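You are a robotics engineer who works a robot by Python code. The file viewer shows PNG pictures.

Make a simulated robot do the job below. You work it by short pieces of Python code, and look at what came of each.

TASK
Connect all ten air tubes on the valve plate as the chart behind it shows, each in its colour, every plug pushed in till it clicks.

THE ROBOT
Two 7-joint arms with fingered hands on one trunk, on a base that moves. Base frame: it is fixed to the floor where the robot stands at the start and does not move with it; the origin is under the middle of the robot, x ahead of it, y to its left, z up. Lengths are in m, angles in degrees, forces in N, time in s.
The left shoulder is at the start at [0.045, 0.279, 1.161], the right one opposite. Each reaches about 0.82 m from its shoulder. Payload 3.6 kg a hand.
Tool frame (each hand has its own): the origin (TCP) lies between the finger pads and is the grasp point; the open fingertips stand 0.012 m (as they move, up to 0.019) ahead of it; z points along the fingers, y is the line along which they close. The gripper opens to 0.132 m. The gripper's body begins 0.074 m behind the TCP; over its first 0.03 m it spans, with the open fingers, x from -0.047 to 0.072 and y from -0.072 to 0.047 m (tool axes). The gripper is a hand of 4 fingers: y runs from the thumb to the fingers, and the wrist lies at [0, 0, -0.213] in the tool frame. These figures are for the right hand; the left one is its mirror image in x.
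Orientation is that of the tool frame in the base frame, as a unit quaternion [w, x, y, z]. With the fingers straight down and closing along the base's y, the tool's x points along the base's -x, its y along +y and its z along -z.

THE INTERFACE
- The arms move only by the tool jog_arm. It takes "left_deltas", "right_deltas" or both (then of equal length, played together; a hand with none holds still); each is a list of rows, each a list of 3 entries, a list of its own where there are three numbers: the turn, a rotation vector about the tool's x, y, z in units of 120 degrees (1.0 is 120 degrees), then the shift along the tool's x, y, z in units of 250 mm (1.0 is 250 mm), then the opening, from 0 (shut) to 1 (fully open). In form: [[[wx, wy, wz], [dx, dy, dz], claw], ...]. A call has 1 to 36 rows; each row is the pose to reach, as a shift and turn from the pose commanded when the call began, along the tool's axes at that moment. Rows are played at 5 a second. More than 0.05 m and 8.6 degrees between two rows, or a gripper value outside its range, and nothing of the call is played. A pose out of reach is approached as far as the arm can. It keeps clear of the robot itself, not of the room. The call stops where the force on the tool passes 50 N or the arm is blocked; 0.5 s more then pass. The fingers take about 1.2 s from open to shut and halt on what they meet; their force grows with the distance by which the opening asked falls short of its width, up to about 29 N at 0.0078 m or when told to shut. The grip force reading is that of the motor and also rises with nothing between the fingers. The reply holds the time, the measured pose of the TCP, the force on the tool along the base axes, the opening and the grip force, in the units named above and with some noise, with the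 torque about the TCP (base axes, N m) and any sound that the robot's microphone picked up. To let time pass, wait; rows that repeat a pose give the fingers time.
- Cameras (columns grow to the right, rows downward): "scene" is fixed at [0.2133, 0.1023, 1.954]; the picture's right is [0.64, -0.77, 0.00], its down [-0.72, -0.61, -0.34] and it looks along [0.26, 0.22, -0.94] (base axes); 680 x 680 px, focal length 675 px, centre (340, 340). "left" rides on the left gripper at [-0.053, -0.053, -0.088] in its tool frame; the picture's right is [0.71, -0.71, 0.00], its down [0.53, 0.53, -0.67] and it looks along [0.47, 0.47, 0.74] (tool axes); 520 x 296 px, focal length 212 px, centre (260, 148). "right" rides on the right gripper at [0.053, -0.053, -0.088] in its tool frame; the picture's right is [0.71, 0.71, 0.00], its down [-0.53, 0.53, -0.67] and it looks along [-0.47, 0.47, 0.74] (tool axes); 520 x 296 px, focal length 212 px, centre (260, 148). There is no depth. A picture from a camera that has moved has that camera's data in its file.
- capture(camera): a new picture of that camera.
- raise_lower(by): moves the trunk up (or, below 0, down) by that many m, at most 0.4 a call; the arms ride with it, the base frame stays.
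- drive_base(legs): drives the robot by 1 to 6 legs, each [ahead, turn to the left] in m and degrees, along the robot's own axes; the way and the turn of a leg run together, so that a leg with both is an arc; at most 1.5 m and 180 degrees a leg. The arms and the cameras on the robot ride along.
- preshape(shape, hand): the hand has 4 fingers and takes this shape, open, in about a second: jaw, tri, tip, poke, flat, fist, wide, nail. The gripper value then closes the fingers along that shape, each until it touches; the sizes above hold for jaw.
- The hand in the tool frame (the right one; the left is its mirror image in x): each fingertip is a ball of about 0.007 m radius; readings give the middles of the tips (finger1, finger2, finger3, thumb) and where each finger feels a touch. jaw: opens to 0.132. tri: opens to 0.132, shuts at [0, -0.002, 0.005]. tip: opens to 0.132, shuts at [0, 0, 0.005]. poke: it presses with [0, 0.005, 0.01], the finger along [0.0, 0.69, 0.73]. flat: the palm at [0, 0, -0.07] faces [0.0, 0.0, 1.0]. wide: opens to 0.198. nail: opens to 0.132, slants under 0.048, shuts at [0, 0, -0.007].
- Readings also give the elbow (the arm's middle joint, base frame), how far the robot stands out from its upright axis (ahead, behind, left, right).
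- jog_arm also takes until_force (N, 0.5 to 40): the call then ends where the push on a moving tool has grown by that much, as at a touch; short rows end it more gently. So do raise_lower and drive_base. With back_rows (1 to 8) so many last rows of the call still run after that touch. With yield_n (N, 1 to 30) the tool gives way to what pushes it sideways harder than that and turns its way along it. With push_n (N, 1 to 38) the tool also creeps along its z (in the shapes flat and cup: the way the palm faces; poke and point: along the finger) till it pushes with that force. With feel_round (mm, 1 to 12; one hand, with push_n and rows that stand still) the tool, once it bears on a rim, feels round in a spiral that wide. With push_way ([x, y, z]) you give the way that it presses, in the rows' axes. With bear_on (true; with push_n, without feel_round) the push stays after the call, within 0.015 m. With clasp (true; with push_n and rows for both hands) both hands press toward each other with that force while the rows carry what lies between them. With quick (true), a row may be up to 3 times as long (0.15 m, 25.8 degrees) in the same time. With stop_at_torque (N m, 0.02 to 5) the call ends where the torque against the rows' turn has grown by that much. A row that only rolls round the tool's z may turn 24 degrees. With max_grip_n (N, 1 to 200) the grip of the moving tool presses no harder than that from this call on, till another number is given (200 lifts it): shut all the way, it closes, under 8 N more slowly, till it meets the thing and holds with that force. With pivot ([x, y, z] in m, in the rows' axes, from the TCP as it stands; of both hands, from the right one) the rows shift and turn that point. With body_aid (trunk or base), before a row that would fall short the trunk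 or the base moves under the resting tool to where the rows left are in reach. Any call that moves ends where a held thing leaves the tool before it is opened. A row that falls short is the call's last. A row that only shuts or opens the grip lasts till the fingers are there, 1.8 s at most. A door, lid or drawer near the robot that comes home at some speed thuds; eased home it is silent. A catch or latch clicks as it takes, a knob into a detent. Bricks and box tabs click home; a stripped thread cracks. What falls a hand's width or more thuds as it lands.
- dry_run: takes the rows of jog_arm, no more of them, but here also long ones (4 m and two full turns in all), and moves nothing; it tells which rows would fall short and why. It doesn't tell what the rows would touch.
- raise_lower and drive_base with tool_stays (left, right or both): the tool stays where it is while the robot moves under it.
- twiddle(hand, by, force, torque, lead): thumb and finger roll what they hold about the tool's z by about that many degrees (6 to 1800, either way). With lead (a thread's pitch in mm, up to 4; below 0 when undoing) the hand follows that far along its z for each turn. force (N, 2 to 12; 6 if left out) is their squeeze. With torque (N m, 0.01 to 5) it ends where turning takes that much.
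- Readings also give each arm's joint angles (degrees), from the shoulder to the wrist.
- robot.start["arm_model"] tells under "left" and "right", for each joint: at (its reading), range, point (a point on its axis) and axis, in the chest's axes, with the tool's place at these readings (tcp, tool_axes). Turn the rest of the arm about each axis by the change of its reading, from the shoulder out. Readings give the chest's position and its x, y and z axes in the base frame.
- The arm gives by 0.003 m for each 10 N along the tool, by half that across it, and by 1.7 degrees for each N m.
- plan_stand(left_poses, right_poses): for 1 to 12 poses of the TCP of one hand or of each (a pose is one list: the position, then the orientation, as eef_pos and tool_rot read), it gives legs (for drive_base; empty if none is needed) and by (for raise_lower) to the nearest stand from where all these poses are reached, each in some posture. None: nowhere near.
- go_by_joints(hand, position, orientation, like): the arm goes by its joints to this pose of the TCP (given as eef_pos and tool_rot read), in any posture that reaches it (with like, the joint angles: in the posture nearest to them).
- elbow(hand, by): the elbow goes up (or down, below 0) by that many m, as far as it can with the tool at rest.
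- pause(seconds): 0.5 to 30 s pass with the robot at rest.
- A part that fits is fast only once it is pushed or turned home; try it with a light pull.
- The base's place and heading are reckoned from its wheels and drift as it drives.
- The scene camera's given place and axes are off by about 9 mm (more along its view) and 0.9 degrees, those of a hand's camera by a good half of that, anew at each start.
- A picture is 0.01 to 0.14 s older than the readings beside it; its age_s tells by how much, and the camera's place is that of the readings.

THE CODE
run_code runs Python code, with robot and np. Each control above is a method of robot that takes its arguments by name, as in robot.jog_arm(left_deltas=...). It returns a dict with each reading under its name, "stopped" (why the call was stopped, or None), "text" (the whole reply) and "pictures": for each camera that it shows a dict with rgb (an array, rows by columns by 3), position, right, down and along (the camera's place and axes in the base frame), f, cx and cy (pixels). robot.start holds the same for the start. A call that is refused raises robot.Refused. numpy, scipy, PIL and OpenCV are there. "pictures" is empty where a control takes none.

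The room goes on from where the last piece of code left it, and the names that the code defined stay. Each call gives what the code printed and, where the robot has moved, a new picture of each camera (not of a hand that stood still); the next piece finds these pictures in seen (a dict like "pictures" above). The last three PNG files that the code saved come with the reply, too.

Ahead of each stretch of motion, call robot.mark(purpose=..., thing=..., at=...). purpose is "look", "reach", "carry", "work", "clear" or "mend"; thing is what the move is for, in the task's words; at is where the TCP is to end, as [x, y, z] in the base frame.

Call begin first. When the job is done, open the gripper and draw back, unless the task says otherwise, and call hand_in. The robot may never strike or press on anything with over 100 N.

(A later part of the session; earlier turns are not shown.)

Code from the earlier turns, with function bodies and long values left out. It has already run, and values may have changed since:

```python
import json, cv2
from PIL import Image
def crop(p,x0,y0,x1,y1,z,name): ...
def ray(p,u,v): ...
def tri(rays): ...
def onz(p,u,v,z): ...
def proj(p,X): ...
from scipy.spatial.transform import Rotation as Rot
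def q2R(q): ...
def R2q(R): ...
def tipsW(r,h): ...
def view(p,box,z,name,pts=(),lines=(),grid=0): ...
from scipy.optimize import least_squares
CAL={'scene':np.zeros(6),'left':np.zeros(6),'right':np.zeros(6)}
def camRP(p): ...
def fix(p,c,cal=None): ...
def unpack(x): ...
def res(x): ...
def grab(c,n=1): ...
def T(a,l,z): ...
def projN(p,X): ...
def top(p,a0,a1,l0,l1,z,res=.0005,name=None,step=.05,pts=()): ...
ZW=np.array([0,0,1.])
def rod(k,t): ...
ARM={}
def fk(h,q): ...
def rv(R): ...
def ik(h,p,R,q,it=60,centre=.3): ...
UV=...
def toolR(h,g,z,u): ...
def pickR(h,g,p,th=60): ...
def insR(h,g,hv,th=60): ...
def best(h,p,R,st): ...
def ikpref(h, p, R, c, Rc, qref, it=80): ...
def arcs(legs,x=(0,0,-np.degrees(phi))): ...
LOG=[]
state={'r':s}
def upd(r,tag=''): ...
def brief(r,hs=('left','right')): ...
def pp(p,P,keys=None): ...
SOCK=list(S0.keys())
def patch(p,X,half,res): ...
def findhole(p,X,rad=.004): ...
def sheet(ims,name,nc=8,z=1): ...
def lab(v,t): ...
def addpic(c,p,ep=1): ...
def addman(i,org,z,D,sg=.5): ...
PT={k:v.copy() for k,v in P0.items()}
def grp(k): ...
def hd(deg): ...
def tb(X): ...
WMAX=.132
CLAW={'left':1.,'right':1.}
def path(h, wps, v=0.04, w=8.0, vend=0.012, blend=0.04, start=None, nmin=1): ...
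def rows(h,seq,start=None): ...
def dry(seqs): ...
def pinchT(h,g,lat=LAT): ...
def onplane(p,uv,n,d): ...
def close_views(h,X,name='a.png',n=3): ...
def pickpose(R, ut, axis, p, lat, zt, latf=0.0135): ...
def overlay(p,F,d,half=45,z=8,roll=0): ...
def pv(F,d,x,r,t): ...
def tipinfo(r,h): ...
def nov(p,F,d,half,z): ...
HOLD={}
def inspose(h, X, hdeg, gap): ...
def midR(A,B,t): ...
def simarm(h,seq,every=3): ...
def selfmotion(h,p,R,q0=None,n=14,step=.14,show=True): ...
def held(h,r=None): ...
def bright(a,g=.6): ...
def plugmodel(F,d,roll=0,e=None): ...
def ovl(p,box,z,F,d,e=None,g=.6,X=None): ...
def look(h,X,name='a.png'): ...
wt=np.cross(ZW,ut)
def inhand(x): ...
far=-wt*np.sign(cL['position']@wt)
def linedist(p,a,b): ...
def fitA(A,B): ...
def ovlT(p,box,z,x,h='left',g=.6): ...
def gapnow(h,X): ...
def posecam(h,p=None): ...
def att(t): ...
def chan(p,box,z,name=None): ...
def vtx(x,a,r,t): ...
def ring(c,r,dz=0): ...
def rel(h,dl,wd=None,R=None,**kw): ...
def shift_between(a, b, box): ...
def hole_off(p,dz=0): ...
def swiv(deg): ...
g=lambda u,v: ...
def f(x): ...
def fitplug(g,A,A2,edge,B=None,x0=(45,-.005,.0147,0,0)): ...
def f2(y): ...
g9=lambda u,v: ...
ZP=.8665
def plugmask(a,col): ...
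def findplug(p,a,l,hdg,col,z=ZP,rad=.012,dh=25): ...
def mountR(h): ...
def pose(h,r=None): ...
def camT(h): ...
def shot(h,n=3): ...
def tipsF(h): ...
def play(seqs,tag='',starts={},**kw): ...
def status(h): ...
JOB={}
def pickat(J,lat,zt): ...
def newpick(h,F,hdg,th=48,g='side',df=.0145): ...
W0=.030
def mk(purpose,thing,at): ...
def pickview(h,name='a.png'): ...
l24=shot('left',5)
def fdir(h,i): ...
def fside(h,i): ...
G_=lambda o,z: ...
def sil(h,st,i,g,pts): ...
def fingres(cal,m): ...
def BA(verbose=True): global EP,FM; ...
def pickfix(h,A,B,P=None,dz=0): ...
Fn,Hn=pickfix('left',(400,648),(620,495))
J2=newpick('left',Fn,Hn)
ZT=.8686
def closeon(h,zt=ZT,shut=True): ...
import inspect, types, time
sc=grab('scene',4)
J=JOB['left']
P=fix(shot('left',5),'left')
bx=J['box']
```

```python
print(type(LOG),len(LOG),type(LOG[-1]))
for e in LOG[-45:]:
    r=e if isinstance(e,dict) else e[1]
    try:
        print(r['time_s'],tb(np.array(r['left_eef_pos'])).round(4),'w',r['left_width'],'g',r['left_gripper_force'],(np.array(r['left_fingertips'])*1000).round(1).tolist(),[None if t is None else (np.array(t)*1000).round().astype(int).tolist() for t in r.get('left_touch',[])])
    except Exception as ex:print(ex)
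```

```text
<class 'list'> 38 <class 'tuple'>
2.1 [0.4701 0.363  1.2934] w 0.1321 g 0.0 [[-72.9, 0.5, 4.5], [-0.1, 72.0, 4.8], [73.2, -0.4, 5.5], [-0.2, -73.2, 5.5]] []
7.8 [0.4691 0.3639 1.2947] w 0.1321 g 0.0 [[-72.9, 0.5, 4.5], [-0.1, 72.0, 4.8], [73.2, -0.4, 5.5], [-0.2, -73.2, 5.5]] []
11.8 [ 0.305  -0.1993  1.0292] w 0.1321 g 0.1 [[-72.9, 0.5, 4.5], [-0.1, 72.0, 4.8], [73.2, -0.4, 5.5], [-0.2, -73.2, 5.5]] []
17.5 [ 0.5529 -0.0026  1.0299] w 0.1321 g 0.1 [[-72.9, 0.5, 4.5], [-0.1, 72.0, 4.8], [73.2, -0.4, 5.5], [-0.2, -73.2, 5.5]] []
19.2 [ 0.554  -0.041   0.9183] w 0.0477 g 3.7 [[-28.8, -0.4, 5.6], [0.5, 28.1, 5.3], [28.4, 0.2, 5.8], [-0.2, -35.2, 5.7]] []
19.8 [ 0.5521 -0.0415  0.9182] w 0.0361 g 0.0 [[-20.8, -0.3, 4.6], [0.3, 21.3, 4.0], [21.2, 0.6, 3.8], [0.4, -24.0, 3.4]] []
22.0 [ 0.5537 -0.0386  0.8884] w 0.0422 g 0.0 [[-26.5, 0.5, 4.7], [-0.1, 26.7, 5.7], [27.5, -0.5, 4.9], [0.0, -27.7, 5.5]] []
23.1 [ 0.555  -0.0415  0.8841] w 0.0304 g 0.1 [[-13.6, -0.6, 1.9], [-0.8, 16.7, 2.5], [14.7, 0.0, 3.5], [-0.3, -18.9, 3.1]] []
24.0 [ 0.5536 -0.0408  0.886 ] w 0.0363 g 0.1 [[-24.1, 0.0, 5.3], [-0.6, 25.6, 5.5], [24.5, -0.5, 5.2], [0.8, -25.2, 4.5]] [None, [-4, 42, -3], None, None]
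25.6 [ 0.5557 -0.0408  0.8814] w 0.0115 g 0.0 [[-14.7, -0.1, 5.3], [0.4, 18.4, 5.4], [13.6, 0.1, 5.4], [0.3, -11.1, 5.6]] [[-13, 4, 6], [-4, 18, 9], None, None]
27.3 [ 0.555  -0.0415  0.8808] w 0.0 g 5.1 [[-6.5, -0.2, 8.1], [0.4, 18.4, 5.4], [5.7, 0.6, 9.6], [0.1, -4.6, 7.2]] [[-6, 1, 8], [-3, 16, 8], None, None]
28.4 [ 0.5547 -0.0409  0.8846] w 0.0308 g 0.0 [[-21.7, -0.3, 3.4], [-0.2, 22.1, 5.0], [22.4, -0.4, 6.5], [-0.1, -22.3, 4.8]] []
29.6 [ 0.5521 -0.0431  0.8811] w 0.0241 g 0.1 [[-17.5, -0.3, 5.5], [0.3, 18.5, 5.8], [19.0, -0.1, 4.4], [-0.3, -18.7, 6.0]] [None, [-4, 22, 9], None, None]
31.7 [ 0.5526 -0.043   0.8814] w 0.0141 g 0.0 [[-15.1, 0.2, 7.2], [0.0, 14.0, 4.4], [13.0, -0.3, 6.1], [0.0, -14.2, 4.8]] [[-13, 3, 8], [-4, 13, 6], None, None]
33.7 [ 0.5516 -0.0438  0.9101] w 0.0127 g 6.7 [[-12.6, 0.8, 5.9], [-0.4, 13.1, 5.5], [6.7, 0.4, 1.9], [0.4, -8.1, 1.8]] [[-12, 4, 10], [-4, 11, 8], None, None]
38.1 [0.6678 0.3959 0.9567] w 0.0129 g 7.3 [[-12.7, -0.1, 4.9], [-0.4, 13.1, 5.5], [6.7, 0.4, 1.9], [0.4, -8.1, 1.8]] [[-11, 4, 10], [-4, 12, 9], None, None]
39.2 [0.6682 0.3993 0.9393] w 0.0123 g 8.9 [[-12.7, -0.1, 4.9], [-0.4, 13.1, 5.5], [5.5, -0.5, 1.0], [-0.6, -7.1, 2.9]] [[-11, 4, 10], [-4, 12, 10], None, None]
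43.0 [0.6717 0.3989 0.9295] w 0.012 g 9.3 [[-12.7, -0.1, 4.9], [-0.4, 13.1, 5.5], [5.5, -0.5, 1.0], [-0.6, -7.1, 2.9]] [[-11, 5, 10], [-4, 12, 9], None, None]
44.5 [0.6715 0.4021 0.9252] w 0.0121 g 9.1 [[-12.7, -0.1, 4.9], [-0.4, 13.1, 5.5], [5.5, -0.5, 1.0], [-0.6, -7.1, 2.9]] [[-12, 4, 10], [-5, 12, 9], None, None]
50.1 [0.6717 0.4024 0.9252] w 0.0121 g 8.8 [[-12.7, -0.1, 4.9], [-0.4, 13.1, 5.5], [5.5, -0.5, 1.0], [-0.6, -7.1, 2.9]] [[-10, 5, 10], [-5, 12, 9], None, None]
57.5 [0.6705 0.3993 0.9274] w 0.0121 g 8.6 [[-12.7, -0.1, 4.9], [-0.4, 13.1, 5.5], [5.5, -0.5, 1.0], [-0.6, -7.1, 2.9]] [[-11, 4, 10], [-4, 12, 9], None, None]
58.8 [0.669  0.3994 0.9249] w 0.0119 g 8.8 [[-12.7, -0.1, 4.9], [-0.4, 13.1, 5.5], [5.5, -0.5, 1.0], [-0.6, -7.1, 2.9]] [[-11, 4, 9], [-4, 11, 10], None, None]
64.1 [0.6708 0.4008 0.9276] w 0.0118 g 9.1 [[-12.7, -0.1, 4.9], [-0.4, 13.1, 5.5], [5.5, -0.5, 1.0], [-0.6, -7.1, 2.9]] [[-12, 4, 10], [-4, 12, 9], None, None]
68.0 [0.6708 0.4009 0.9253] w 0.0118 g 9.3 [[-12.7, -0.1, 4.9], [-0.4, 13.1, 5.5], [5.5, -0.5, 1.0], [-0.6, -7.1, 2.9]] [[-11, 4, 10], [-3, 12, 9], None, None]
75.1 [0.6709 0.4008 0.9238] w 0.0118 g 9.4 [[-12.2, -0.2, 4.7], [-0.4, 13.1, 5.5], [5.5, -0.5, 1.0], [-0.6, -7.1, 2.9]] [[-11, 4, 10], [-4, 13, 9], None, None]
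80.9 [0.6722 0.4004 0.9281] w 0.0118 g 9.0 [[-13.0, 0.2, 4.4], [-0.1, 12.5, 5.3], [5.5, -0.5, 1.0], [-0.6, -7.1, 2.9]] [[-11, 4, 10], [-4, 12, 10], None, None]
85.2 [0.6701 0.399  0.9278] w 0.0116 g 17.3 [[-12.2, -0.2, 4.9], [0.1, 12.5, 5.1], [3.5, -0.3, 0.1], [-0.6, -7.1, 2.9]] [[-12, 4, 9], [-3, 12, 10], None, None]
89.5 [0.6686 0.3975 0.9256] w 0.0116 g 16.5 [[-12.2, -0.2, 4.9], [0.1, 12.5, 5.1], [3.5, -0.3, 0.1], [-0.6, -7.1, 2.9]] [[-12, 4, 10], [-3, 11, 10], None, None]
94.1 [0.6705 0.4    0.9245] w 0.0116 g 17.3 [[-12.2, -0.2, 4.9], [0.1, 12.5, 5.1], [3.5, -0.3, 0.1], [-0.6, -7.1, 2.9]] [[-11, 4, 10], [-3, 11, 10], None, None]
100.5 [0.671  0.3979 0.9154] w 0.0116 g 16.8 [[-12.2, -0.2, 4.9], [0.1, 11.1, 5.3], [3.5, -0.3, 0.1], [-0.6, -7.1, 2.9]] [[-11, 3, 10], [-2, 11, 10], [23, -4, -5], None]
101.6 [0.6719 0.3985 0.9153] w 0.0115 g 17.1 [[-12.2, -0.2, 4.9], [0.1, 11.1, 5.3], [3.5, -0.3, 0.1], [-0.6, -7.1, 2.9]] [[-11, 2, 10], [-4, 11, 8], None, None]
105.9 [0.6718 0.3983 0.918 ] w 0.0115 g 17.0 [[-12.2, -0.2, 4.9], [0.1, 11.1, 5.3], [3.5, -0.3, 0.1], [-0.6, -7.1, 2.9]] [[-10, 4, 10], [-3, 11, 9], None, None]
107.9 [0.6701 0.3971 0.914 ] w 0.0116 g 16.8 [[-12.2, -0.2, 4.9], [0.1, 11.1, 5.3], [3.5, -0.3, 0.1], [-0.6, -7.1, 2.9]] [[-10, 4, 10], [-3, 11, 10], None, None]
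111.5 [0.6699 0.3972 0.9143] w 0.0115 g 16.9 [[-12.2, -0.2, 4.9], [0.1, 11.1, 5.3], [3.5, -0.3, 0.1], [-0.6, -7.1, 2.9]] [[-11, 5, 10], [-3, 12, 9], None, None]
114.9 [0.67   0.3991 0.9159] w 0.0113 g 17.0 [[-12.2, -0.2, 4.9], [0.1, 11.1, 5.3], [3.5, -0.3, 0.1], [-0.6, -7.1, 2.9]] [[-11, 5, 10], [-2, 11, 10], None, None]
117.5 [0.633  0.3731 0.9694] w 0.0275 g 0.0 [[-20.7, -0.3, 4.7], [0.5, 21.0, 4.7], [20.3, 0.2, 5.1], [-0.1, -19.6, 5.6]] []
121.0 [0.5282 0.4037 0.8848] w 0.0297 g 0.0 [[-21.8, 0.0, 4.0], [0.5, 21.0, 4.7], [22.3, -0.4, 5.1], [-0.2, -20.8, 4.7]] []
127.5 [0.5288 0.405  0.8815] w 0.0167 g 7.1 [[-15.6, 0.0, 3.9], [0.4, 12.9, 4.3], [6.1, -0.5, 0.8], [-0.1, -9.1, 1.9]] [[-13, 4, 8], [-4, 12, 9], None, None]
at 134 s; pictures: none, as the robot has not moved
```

```python
h='left';J=JOB[h];p0,R0=pose(h)
cL=camT('left');ut=UV['left','side'];print(wt,far)
g=G_(J['box'][:2],10)
def f(x):
    F,d,n=inhand(x)
    return np.r_[(proj(cL,vtx(x,-.02,.0069,60))-g(385,562))/.3,(proj(cL,F+d*.0095)-g(632,240))/.6,(x[0]-48)/2,(x[3]-(-.0009)*np.sign(wt@np.array([1,1,0])))/.0004,x[4]/8,(p0[2]+R0[2]@F-ZP)/.0008]
o=least_squares(f,(48,-.003,.017,0,0),x_scale=[1,.001,.001,.001,1]);print(o.x,o.fun.round(1))
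F,d,n=inhand(o.x);HOLD[h]=dict(F=F,d=d,ut=ut);print(HOLD[h],tb(held(h)[0]))
pI,RI=inspose(h,PT['P'],215,.012)
print(tb(pI))
seq=path(h,[(p0+[0,0,.03],R0,0),((p0+pI)/2*[1,1,0]+[0,0,.975],midR(R0,RI,.55),0),(pI+[0,0,.025],RI,0),(pI,RI,0)])
print(len(seq));simarm(h,seq);dry({h:seq})
```

```text
[ 0.7071  0.7071 -0.    ] [ 0.7071  0.7071 -0.    ]
[49.7727 -0.0033  0.0179 -0.001  -1.6627] [-0.1 -0.2  0.3  0.6  0.9 -0.3 -0.2 -0.5]
{'F': array([-0.003 ,  0.0016,  0.0179]), 'd': array([ 0.4567, -0.4567,  0.7635]), 'ut': array([ 0.7071, -0.7071,  0.    ])} [0.5181 0.4069 0.8661]
[0.6698 0.2932 0.9397]
16
0 [  68.   45.  -97.   79.  -71.   97. -107.] 0.0 elb [0.51 0.52 1.21] wr [0.68 0.36 1.05]
3 [ 75.  53. -96.  95. -77.  85. -86.] 0.0 elb [0.5  0.55 1.26] wr [0.66 0.35 1.12]
6 [ 81.  56. -96. 108. -90.  77. -60.] 0.0 elb [0.5  0.55 1.3 ] wr [0.62 0.32 1.17]
9 [  82.   52.  -97.  115. -111.   77.  -31.] 0.0 elb [0.51 0.53 1.3 ] wr [0.58 0.28 1.18]
12 [  80.   42.  -98.  113. -130.   87.   -8.] 0.0 elb [0.53 0.49 1.27] wr [0.56 0.23 1.14]
15 [  76.   36.  -99.  108. -139.   91.   -2.] 0.0 elb [0.53 0.47 1.23] wr [0.56 0.21 1.1 ]
every row is in reach
left fingertips at the last pose, as now bent (base frame): [[0.568, 0.479, 0.943], [0.551, 0.491, 0.942], [0.548, 0.478, 0.935], [0.555, 0.471, 0.933]]
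at 136 s; pictures: scene
```

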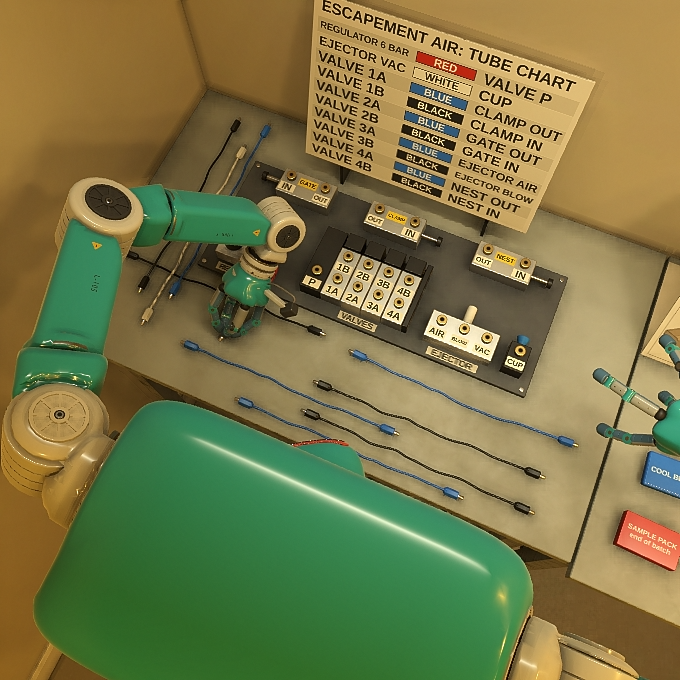

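```python
print(np.degrees(ARM['left']['rng']).round().tolist(),np.degrees(ARM['right']['rng']).round().tolist())
for hh in(190,205,215,230):
    pI,RI=inspose(h,PT['P'],hh,.0);print(hh);o=selfmotion(h,pI,RI,[76,36,-99,108,-139,91,-2],n=8)
```

```text
[[-66.0, 170.0], [-23.0, 147.0], [-147.0, 147.0], [2.0, 144.0], [-164.0, 164.0], [-115.0, 115.0], [-172.0, 172.0]] [[-66.0, 170.0], [-23.0, 147.0], [-147.0, 147.0], [2.0, 144.0], [-164.0, 164.0], [-115.0, 115.0], [-172.0, 172.0]]
190
   [ 105.   25. -142.  115. -150.   56.   22.] [0.548 0.382 1.359] 5
   [  99.   32. -134.  116. -150.   61.   12.] [0.547 0.423 1.339] 13
   [  92.   38. -126.  116. -150.   65.    3.] [0.542 0.46  1.313] 14
   [  85.   42. -116.  116. -152.   70.   -6.] [0.532 0.49  1.284] 12
   [  72.   46. -102.  116. -155.   76.  -18.] [0.511 0.525 1.235] 9
   [  64.   47.  -92.  117. -157.   79.  -26.] [0.494 0.539 1.202] 7
   [  55.   47.  -82.  116. -160.   82.  -34.] [0.474 0.548 1.167] 4
   [  47.   45.  -72.  116. -163.   85.  -43.] [0.452 0.55  1.132] 1
205
   [ 105.   21. -138.  110. -133.   59.   23.] [0.549 0.359 1.353] 9
   [  98.   28. -130.  111. -135.   66.   15.] [0.551 0.399 1.33 ] 17
   [  91.   33. -121.  111. -138.   73.    8.] [0.549 0.435 1.302] 26
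   [  84.   37. -112.  111. -141.   79.    1.] [0.541 0.464 1.27 ] 23
   [  72.   40.  -98.  111. -148.   87.  -10.] [0.522 0.495 1.219] 16
   [  63.   40.  -88.  111. -152.   91.  -18.] [0.505 0.508 1.184] 12
   [  55.   39.  -79.  111. -157.   95.  -25.] [0.486 0.515 1.149] 7
   [  47.   37.  -70.  111. -163.   98.  -33.] [0.464 0.515 1.114] 1
215
   [  45.   31.  -64.  106. -166.  106.  -32.] [0.46  0.487 1.09 ] -2
   [  52.   34.  -72.  106. -159.  103.  -23.] [0.482 0.492 1.123] 5
   [  59.   36.  -81.  106. -152.  100.  -16.] [0.502 0.491 1.157] 12
   [  67.   36.  -90.  107. -146.   95.   -8.] [0.519 0.483 1.192] 18
   [  79.   35. -104.  106. -137.   87.    2.] [0.539 0.459 1.244] 27
   [  87.   32. -113.  106. -132.   81.    8.] [0.548 0.435 1.277] 32
   [  94.   28. -122.  106. -128.   74.   14.] [0.553 0.405 1.308] 25
   [ 101.   23. -131.  106. -124.   66.   20.] [0.552 0.369 1.335] 16
230
   [  46.   24.  -61.   97. -165.  113.  -23.] [0.47  0.451 1.085] -1
   [  52.   27.  -69.   97. -156.  111.  -15.] [0.49  0.458 1.114] 4
   [  59.   29.  -77.   98. -148.  107.   -8.] [0.508 0.459 1.146] 8
   [  66.   30.  -86.   98. -140.  103.   -1.] [0.524 0.454 1.179] 12
   [  77.   30. -100.   98. -130.   94.    8.] [0.543 0.435 1.23 ] 21
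   [  85.   28. -109.   98. -123.   87.   13.] [0.551 0.415 1.263] 28
   [  92.   25. -118.   97. -117.   79.   17.] [0.554 0.389 1.294] 29
   [  99.   20. -126.   97. -111.   71.   21.] [0.553 0.357 1.321] 21
at 136 s; pictures: none, as the robot has not moved
```

```python
pI,RI=inspose(h,PT['P'],220,.008)
seq=[(p0+[0,0,.0005],R0,0)]+path(h,[(p0+[0,0,.03],R0,0),((p0+pI)/2*[1,1,0]+[0,0,.972],midR(R0,RI,.55),0),(pI+[0,0,.025],RI,0),(pI,RI,0)])
mk('carry','red tube plug to VALVE P',pI)
r=play({h:seq},max_grip_n=17);status(h)
gapnow(h,PT['P']);a,b=look(h,PT['P'])
```

```text
t140.6 left tcp [0.6707 0.2929 0.9353] F [-0.2 -0.   0.4] w 0.0162 g 17.5 q [  79   34 -102  106 -134   90    3] elb [0.54 0.45 1.25] left extent 0.522
   tips [[-14.5, 0.3, 4.3], [0.6, 10.9, 3.8], [2.8, 0.0, -1.2], [0.2, -6.6, 1.1]] z [938.7 937.1 935.  931.4] touch [[-13, 3, 7], [-4, 10, 9], None, None]
pin tip - hole (mm) [0.2 0.6 7.5] tilt 0.3 face height 17.5
box [188, 99, 238, 139]
at 143 s; pictures: scene, left, a.png
```

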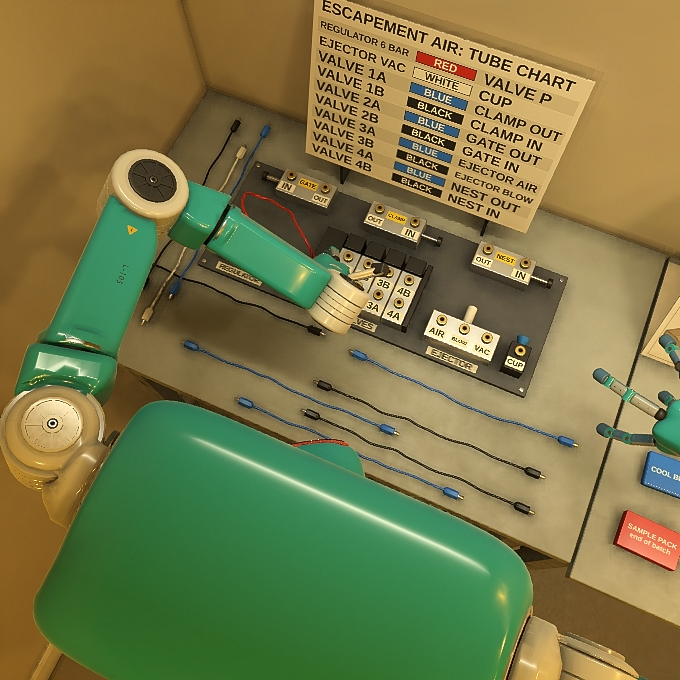

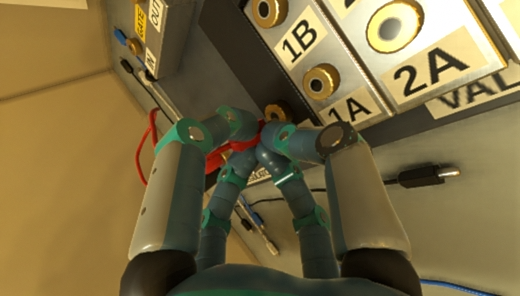

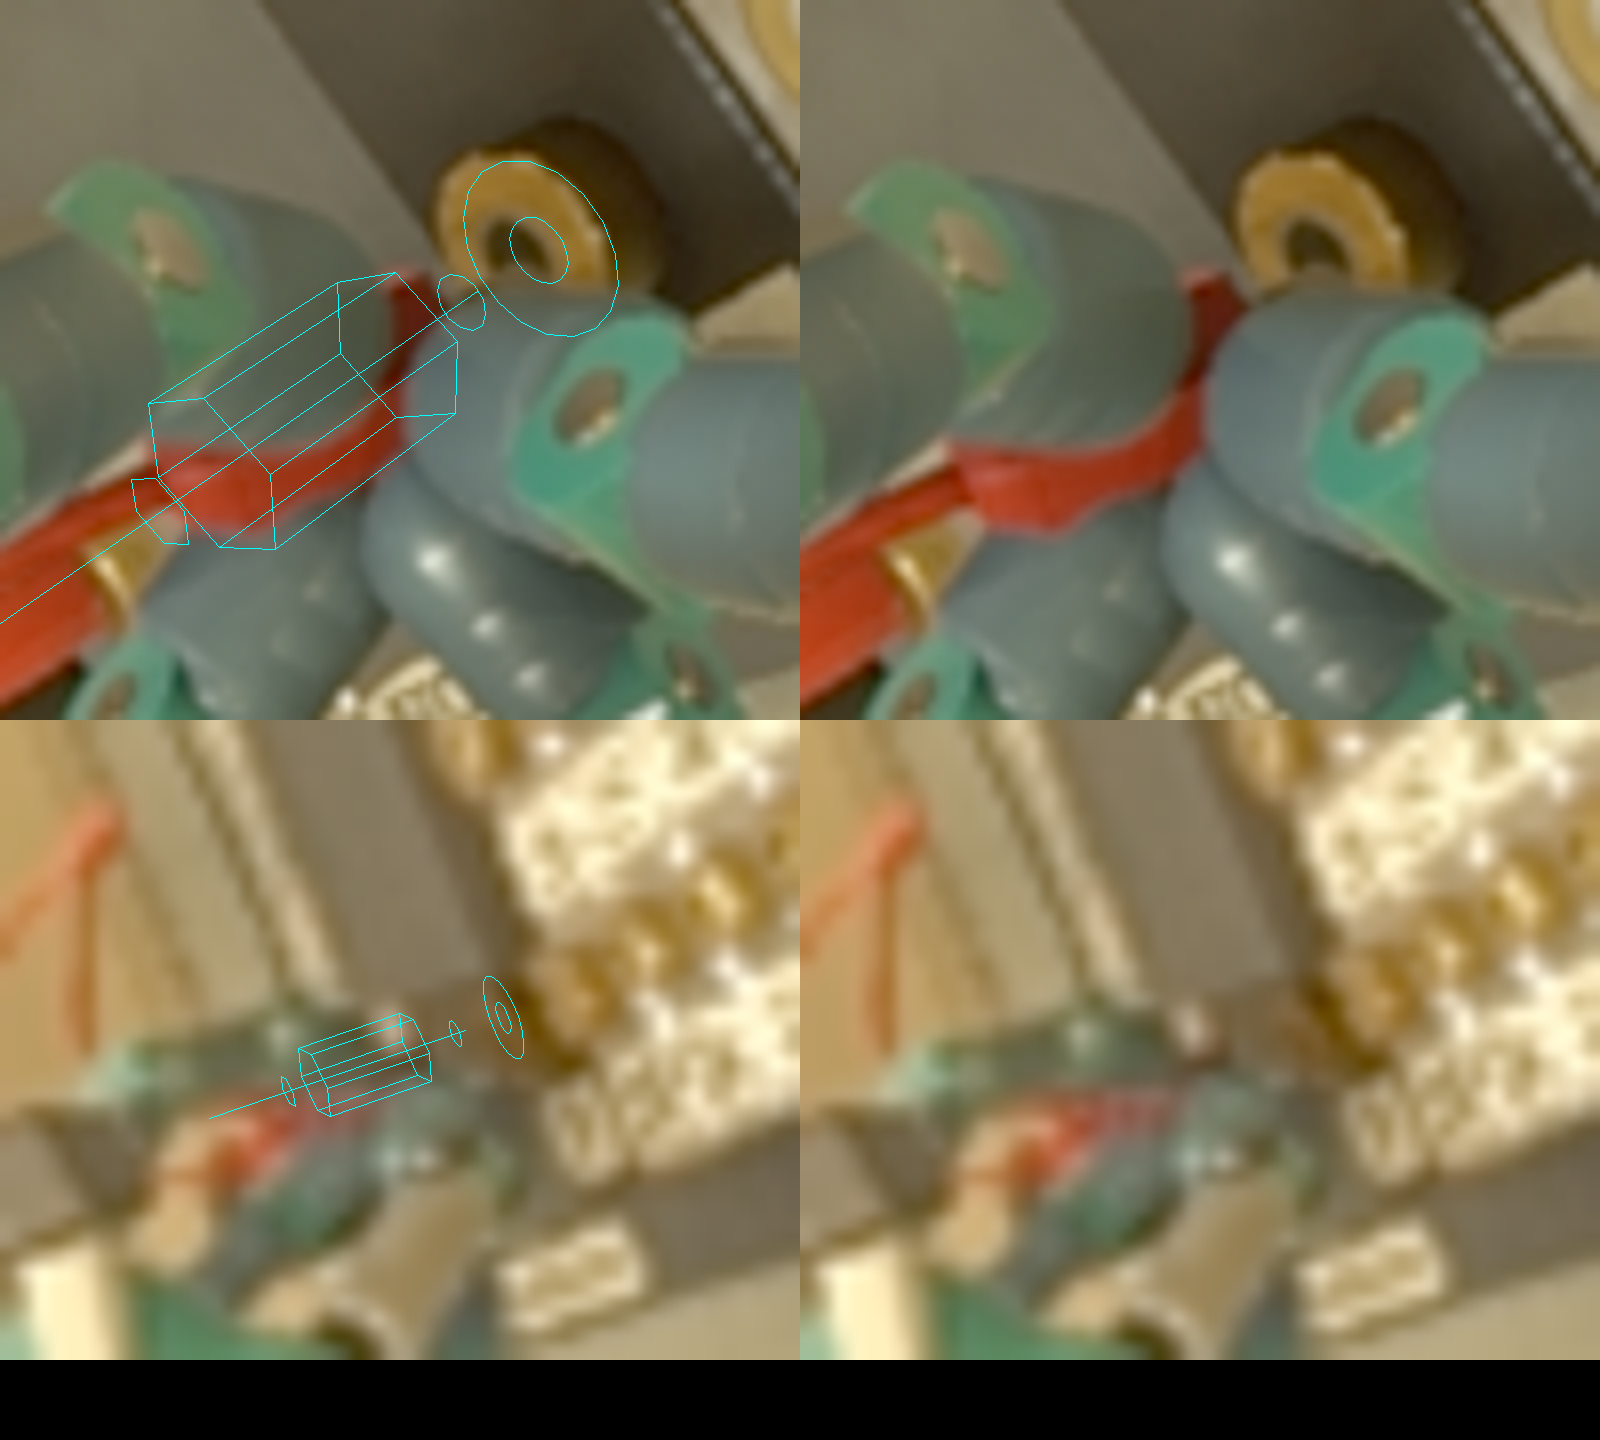

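```python
a=grab('left',10)
bx=(215,95,305,165)
q=dict(a);q['rgb']=bright(np.asarray(a['rgb']),.7)
view(q,bx,18,'a.png')
```

```text
at 147 s; pictures: a.png
```

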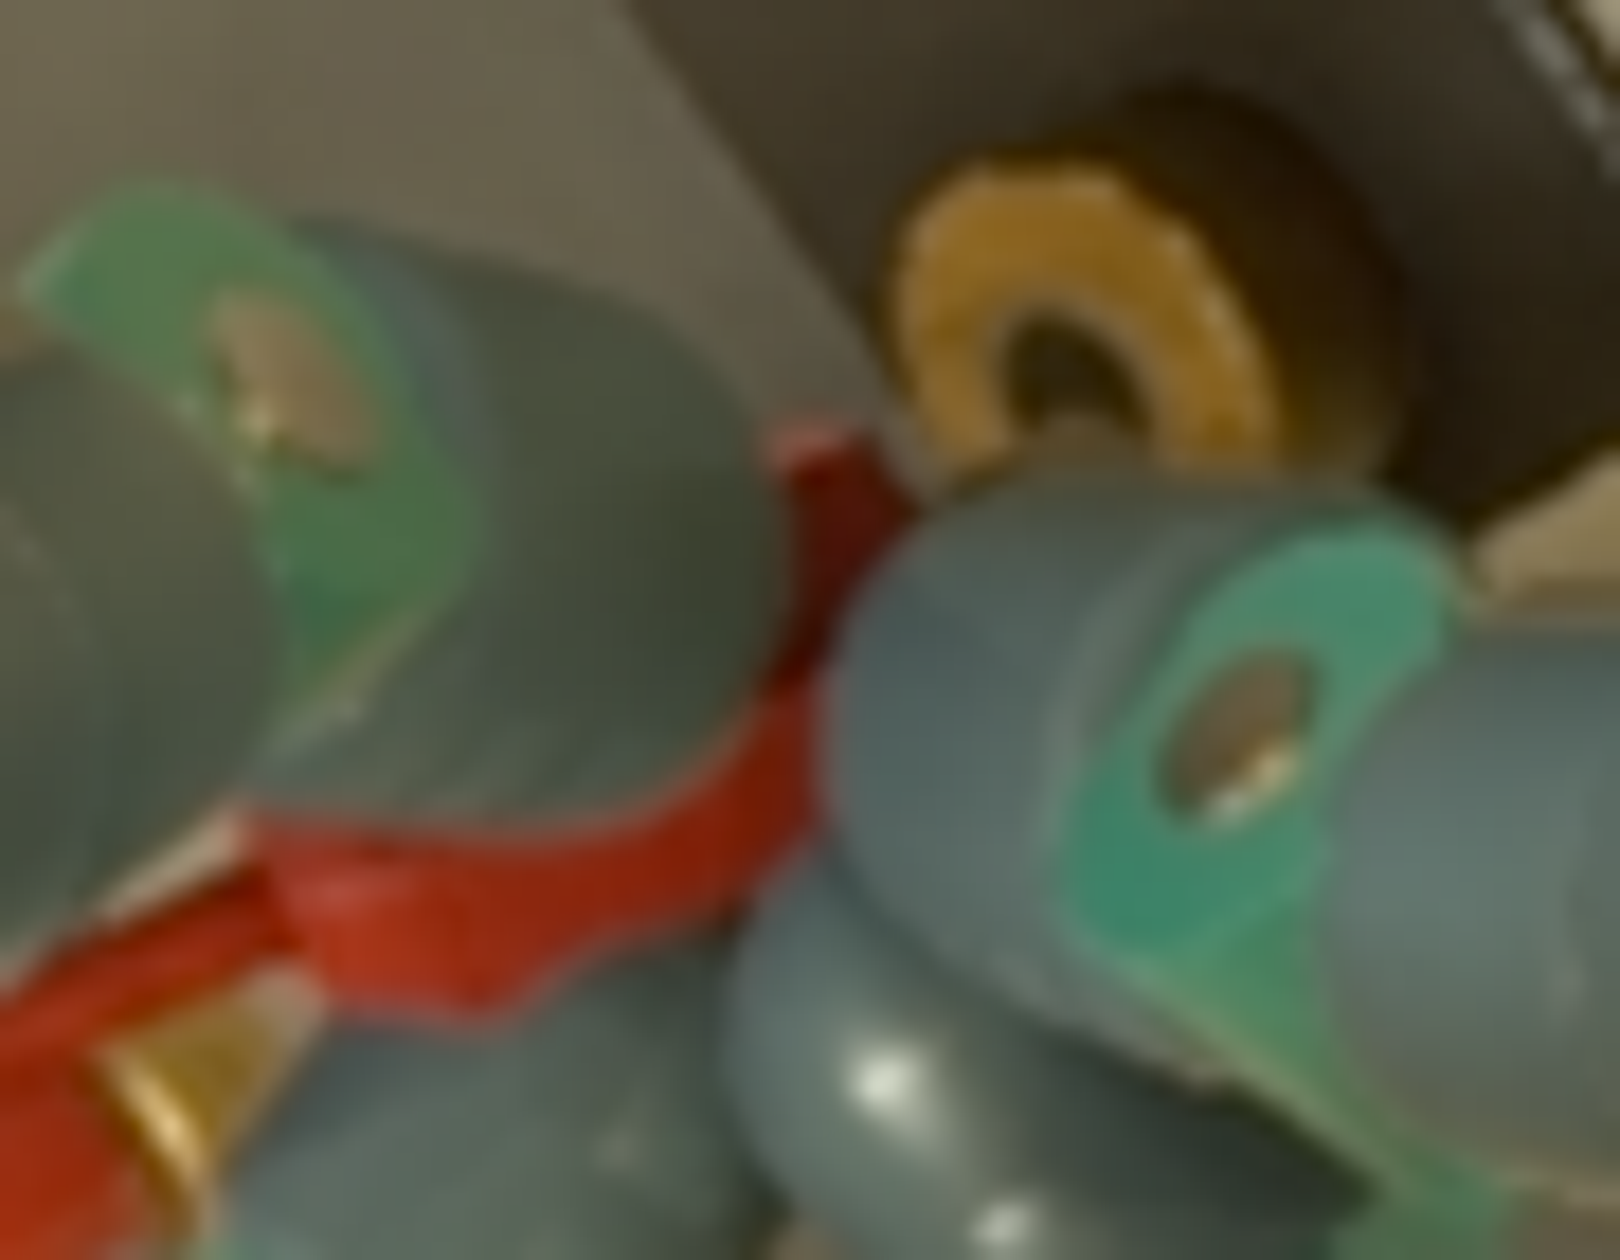

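```python
def inhandH(h,x):
    u=UV[h,HOLD[h].get('g','side')];w=np.cross(ZW,u);t=np.radians(x[0]);d=np.cos(t)*u+np.sin(t)*ZW;n=np.sin(t)*u-np.cos(t)*ZW
    fr=w*np.sign(w@-camT(h)['position'])
    if len(x)>5:
        y=np.radians(x[5]);d,fr=np.cos(y)*d+np.sin(y)*fr,np.cos(y)*fr-np.sin(y)*d
    return x[1]*u+x[2]*ZW+x[3]*w*np.sign(w@-camT(h)['position']),d,n,fr
def vtxH(h,x,a,r,t):
    F,d,n,fr=inhandH(h,x);t=np.radians(t+x[4]);return F+d*a+r*(np.cos(t)*fr+np.sin(t)*n)
def tipmid(h):
    tp=np.array(state['r'][h+'_fingertips']);u=UV[h,HOLD[h].get('g','side')];i=np.argsort(tp@u)[:2];m=tp[i].mean(0);w=np.cross(ZW,u);fr=w*np.sign(w@-camT(h)['position']);return m@u,m[2],m@fr
def fitH(h,g,A=None,B=None,pin=None,cone=None,A2=None,edge=(),th0=44):
    c=camT(h);um,zm,wm=tipmid(h)
    def f(x):
        o=[]
        if A:o+=list((proj(c,vtxH(h,x,-.02,.0069,60))-g(*A))/.4)
        if A2:o+=list((proj(c,vtxH(h,x,-.02,.0069,120))-g(*A2))/.8)
        if B:o+=list((proj(c,vtxH(h,x,0,.0069,240))-g(*B))/.5)
        if pin:o+=list((proj(c,vtxH(h,x,.009,0,0))-g(*pin))/.7)
        if cone:o+=list((proj(c,vtxH(h,x,-.025,0,0))-g(*cone))/.8)
        a=proj(c,vtxH(h,x,-.02,.0069,60));b=proj(c,vtxH(h,x,0,.0069,60));o+=[linedist(g(*q),a,b)/.4 for q in edge]
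        return np.r_[o,(x[3]-wm)/.0006,x[4]/10,x[5]/3,(x[0]-th0)/10]
    o=least_squares(f,(th0,-.003,.017,wm,0,0),x_scale=[1,.001,.001,.001,1,1]);x=o.x
    F,d,n,fr=inhandH(h,x);m=um*UV[h,HOLD[h].get('g','side')]+zm*ZW
    print('theta %.1f u %.1f z %.1f w %.1f (tips %.1f) roll %.1f yaw %.1f | pinch %.1f behind the face, %.1f over the axis'%(x[0],x[1]*1e3,x[2]*1e3,x[3]*1e3,wm*1e3,x[4],x[5],(F-m)@d*1e3,(m-F)@n*1e3),o.fun.round(1))
    HOLD[h].update(F=F,d=d,x=x);return x
def ovH(h,p,box,z,X=None,g=.7):
    x=HOLD[h]['x'];c=camT(h);q=dict(p);q['rgb']=bright(np.asarray(p['rgb']),g)
    ring=lambda a,r,n:[vtxH(h,x,a,r,t) for t in np.linspace(0,360,n+1)]
    L=[ring(0,.0069,6),ring(-.02,.0069,6),ring(-.025,.003,6),ring(.009,.0025,12)];L+=[[a,b] for a,b in zip(L[0][:6],L[1][:6])]+[[vtxH(h,x,.0105,0,0),vtxH(h,x,-.04,0,0)]]
    ls=[projN(c,np.array(l))[0] for l in L]
    if X is not None:ls+=[projN(p,np.array([X+r_*hd(t) for t in range(0,361,15)]))[0] for r_ in(.003,.0078)]
    return view(q,box,z,None,lines=ls)
g=G_(bx[:2],18)
x=fitH(h,g,A=(490,1022),B=(858,432),pin=(1085,470),cone=(270,905))
Pp=shot(h,6);Pp=fix(Pp,h)
X=onz(Pp,g(1078,388),PT['P'][2]);print('hole seen - table',tb(X-PT['P'])*1000)
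gapnow(h,X)
Image.fromarray(ovH(h,Pp,bx,16,X)).save('a.png')
```

```text
theta 38.2 u 0.7 z 17.3 w -0.6 (tips -1.0) roll -32.2 yaw -1.1 | pinch 15.7 behind the face, 4.4 over the axis [-0.2  0.8 -1.4 -2.7  1.4  2.4  1.  -0.3  0.6 -3.2 -0.4 -0.6]
Traceback (most recent call last):
  File "code70", line 37, in <module>
    X=onz(Pp,g(1078,388),PT['P'][2]);print('hole seen - table',tb(X-PT['P'])*1000)
TypeError: onz() missing 1 required positional argument: 'z'
at 150 s; pictures: none, as the robot has not moved
```

```python
X=onz(Pp,*g(1078,388),PT['P'][2]);print('hole seen - table',tb(X-PT['P'])*1000)
gapnow(h,X)
Image.fromarray(ovH(h,Pp,bx,16,X)).save('a.png')
```

```text
hole seen - table [-0.1022  2.2176  0.    ]
pin tip - hole (mm) [-4.1 -4.9  5.6] tilt 11.9 face height 15.4
at 150 s; pictures: a.png
```

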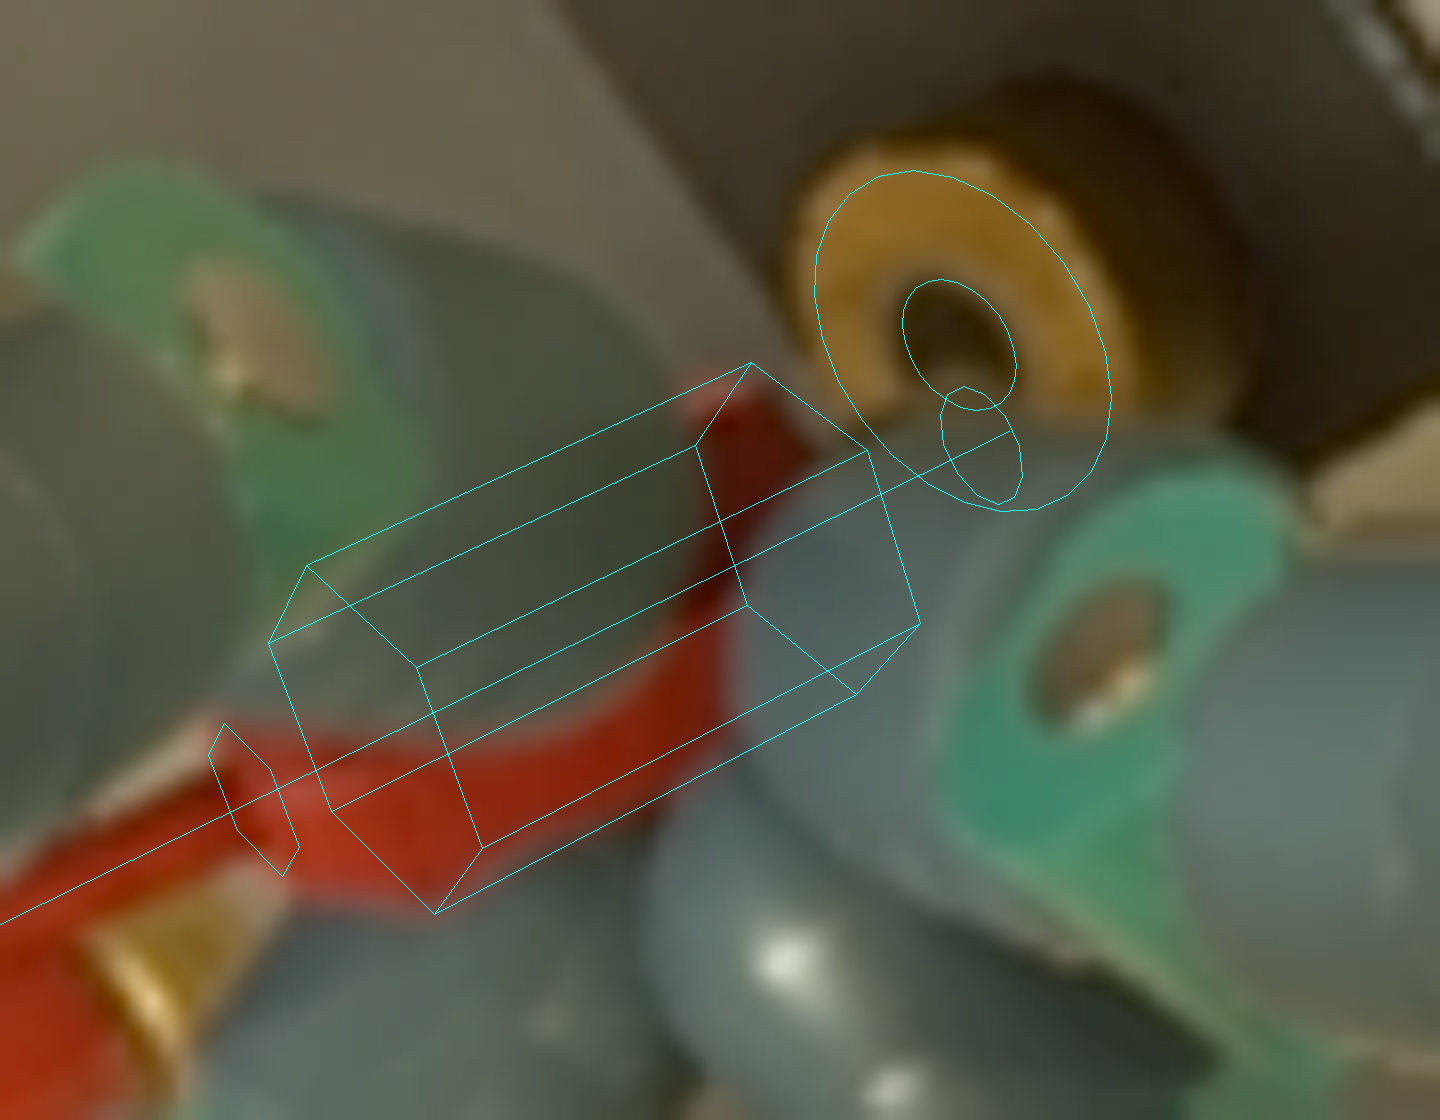

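```python
print([k for k in PT])
print(CAL)
ims=[];obs={}
for k in['P','A1','A2','B1','GO','GI']:
    uv,z=projN(Pp,PT[k])
    if 3<uv[0]<517 and 3<uv[1]<293:
        q,sc_,v,dd=findhole(Pp,PT[k]);print(k,uv.round(1),q.round(1),round(sc_,1),(dd*1000).round(1),'dist',round(z,3));ims.append(v);obs[k]=q
sheet(ims,'a.png',6,2)
```

```text
['A1', 'A2', 'A3', 'A4', 'AIR', 'B1', 'B2', 'B3', 'B4', 'BLOW', 'CI', 'CO', 'CUP', 'GI', 'GO', 'NI', 'NO', 'P', 'REG', 'VAC', 'bk1L', 'bk1R', 'bk2L', 'bk2R', 'bk3R', 'bk4F', 'bk4N', 'bl1L', 'bl1R', 'bl2L', 'bl2R', 'bl3L', 'bl3R', 'bl4F', 'bl4N', 'cornerFL', 'knob', 'redL', 'redR', 'whF', 'whN', 'bk3L', 'red2']
{'scene': array([ 0.0053, -0.0033, -0.0043,  0.0039, -0.0296, -0.0067]), 'left': array([-0.0017, -0.0011, -0.0028,  0.0063, -0.006 , -0.0022]), 'right': array([ 0.0021,  0.0024,  0.0097,  0.0015,  0.0006, -0.0023])}
P [276.6 115. ] [274.3 116.1] 2.9 [0.4 2.4 0. ] dist 0.14
A1 [318.9  82.5] [316.3  85.5] 6.0 [-0.4  2.2  0. ] dist 0.108
A2 [393.9  24.7] [388.   29.3] 4.5 [-0.   2.2  0. ] dist 0.077
B1 [266.    7.2] [263.7  11.2] 4.5 [-0.   2.4  0. ] dist 0.106
GI [133.   47.3] [131.7  47.5] 0.7 [2.4 3.2 0. ] dist 0.234
at 150 s; pictures: a.png
```

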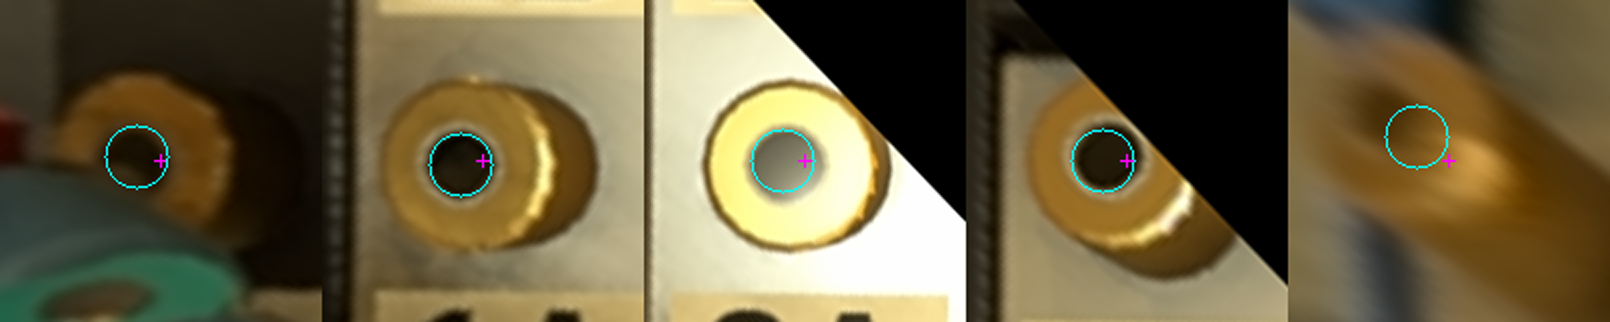

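```python
def pinmatch(h,uv,a=.009):
    c=camT(h);Hh=HOLD[h];X=Hh['F']+Hh['d']*a;q,z=projN(c,X);dv=(np.array(uv)-q)*z/c['f'];sh=c['right']*dv[0]+c['down']*dv[1]
    u=UV[h,Hh.get('g','side')];w=np.cross(ZW,u);ry=(X-c['position']);sh=sh-ry*(sh@w)/(ry@w);Hh['F']=Hh['F']+sh;Hh['x']=Hh['x']+[0,sh@u,sh[2],0,0,0];print('shift',(sh*1000).round(1))
def sockfix(h,key,P=None,keys=None,rad=.004,show=None):
    P=P or fix(shot(h,4),h);O=[];ims=[]
    for k in keys or [k for k in SOCK if k not in DONE]:
        uv,z=projN(P,PT[k])
        if z>0 and 5<uv[0]<515 and 5<uv[1]<291 and np.linalg.norm(PT[k]-P['position'])<.17:
            q,sc_,v,dd=findhole(P,PT[k],rad);O.append((k,q,sc_,dd));cv2.putText(v,k,(2,12),0,.45,(0,255,0),1);ims.append(v)
    print([(k,round(float(s_),1),(dd[:2]*1000).round(1).tolist()) for k,q,s_,dd in O])
    if show and ims:sheet(ims,show,8,1)
    O=[o for o in O if o[2]>2.2]
    if not O:return PT[key],P
    def f(x):return np.r_[np.concatenate([(proj(P,PT[k]+x)-q)/(.3+.0002*212/np.linalg.norm(PT[k]-P['position']))*(1.5 if k==key else 1) for k,q,s_,dd in O]),x/[.004,.004,.001]]
    o=least_squares(f,[0,0,0],x_scale=.001,loss='soft_l1');print('offset',(tb(o.x)*1000).round(1),o.fun.round(1));return PT[key]+o.x,P
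SOCK=['REG','P','A1','A2','A3','A4','B1','B2','B3','B4','AIR','BLOW','VAC','CUP','GI','GO','CO','CI','NO','NI'];DONE={'REG':'red'}
def inspose2(h,X,hdeg,gap,res=0):
    p,R=inspose(h,X,hdeg,gap);ax=np.cross(ZW,hd(hdeg));Q=Rot.from_rotvec(-np.radians(res)*ax).as_matrix();c=np.array(X)+[0,0,gap]
    return c+Q@(p-c),Q@R
X,Pp=sockfix(h,'P',Pp)
pinmatch(h,G_(bx[:2],16)(983,428));gapnow(h,X)
p1,R1=inspose2(h,X,220,.002,3);print(tb(p1),np.degrees(np.arcsin(-R1[2,2])),np.degrees(np.arcsin(-pose(h)[1][2,2])))
```

```text
[('P', 2.9, [0.4, 2.4]), ('A1', 6.0, [-0.4, 2.2]), ('A2', 4.5, [-0.0, 2.2]), ('B1', 4.5, [-0.0, 2.4])]
offset [0.  2.2 0.1] [ 1.   1.1 -0.9 -0.8 -0.2  0.1  0.1 -0.5 -0.2  0.5  0.1]
shift [ 0.1 -0.1  1.2]
pin tip - hole (mm) [-3.7 -4.5  4.5] tilt 11.9 face height 14.3
[0.6718 0.2949 0.9311] 41.16091870396347 50.0632341508872
at 150 s; pictures: none, as the robot has not moved
```

```python
p0,R0=pose(h)
seq=[((p0+p1)/2+[0,0,.0012],midR(R0,R1,.5),0),(p1+[0,0,.0006],midR(R0,R1,.9),0),(p1,R1,0)]
mk('carry','red tube plug to VALVE P',p1)
r=play({h:seq});status(h)
X,Pp=sockfix(h,'P');gapnow(h,X)
sheet([ovH(h,Pp,(225,90,305,165),11,X),view(dict(rgb=bright(np.asarray(Pp['rgb']),.7)),(225,90,305,165),11,None)],'a.png',2)
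```

```text
t151.5 left tcp [0.6711 0.2931 0.9294] F [ 0.1 -0.   0.5] w 0.0162 g 17.1 q [  78   29 -106  104 -140   96    8] elb [0.54 0.43 1.23] left extent 0.498
   tips [[-14.5, 0.3, 4.3], [0.6, 10.9, 3.8], [2.8, 0.0, -1.2], [0.2, -6.6, 1.1]] z [934.4 932.5 928.7 925. ] touch [[-12, 3, 8], [-4, 10, 9], None, None]
[('P', 1.7, [1.0, 1.2]), ('A1', 6.6, [0.2, 1.2]), ('A2', 7.8, [-0.0, 0.8]), ('B1', 3.5, [0.4, 1.6])]
offset [-0.   0.7  0.6] [ 0.2  0.4 -0.5  0.2  0.6 -1.  -0.1  0.2  0.6]
pin tip - hole (mm) [-0.4 -0.3 -0.1] tilt 2.8 face height 9.9
at 153 s; pictures: scene, left, a.png
```

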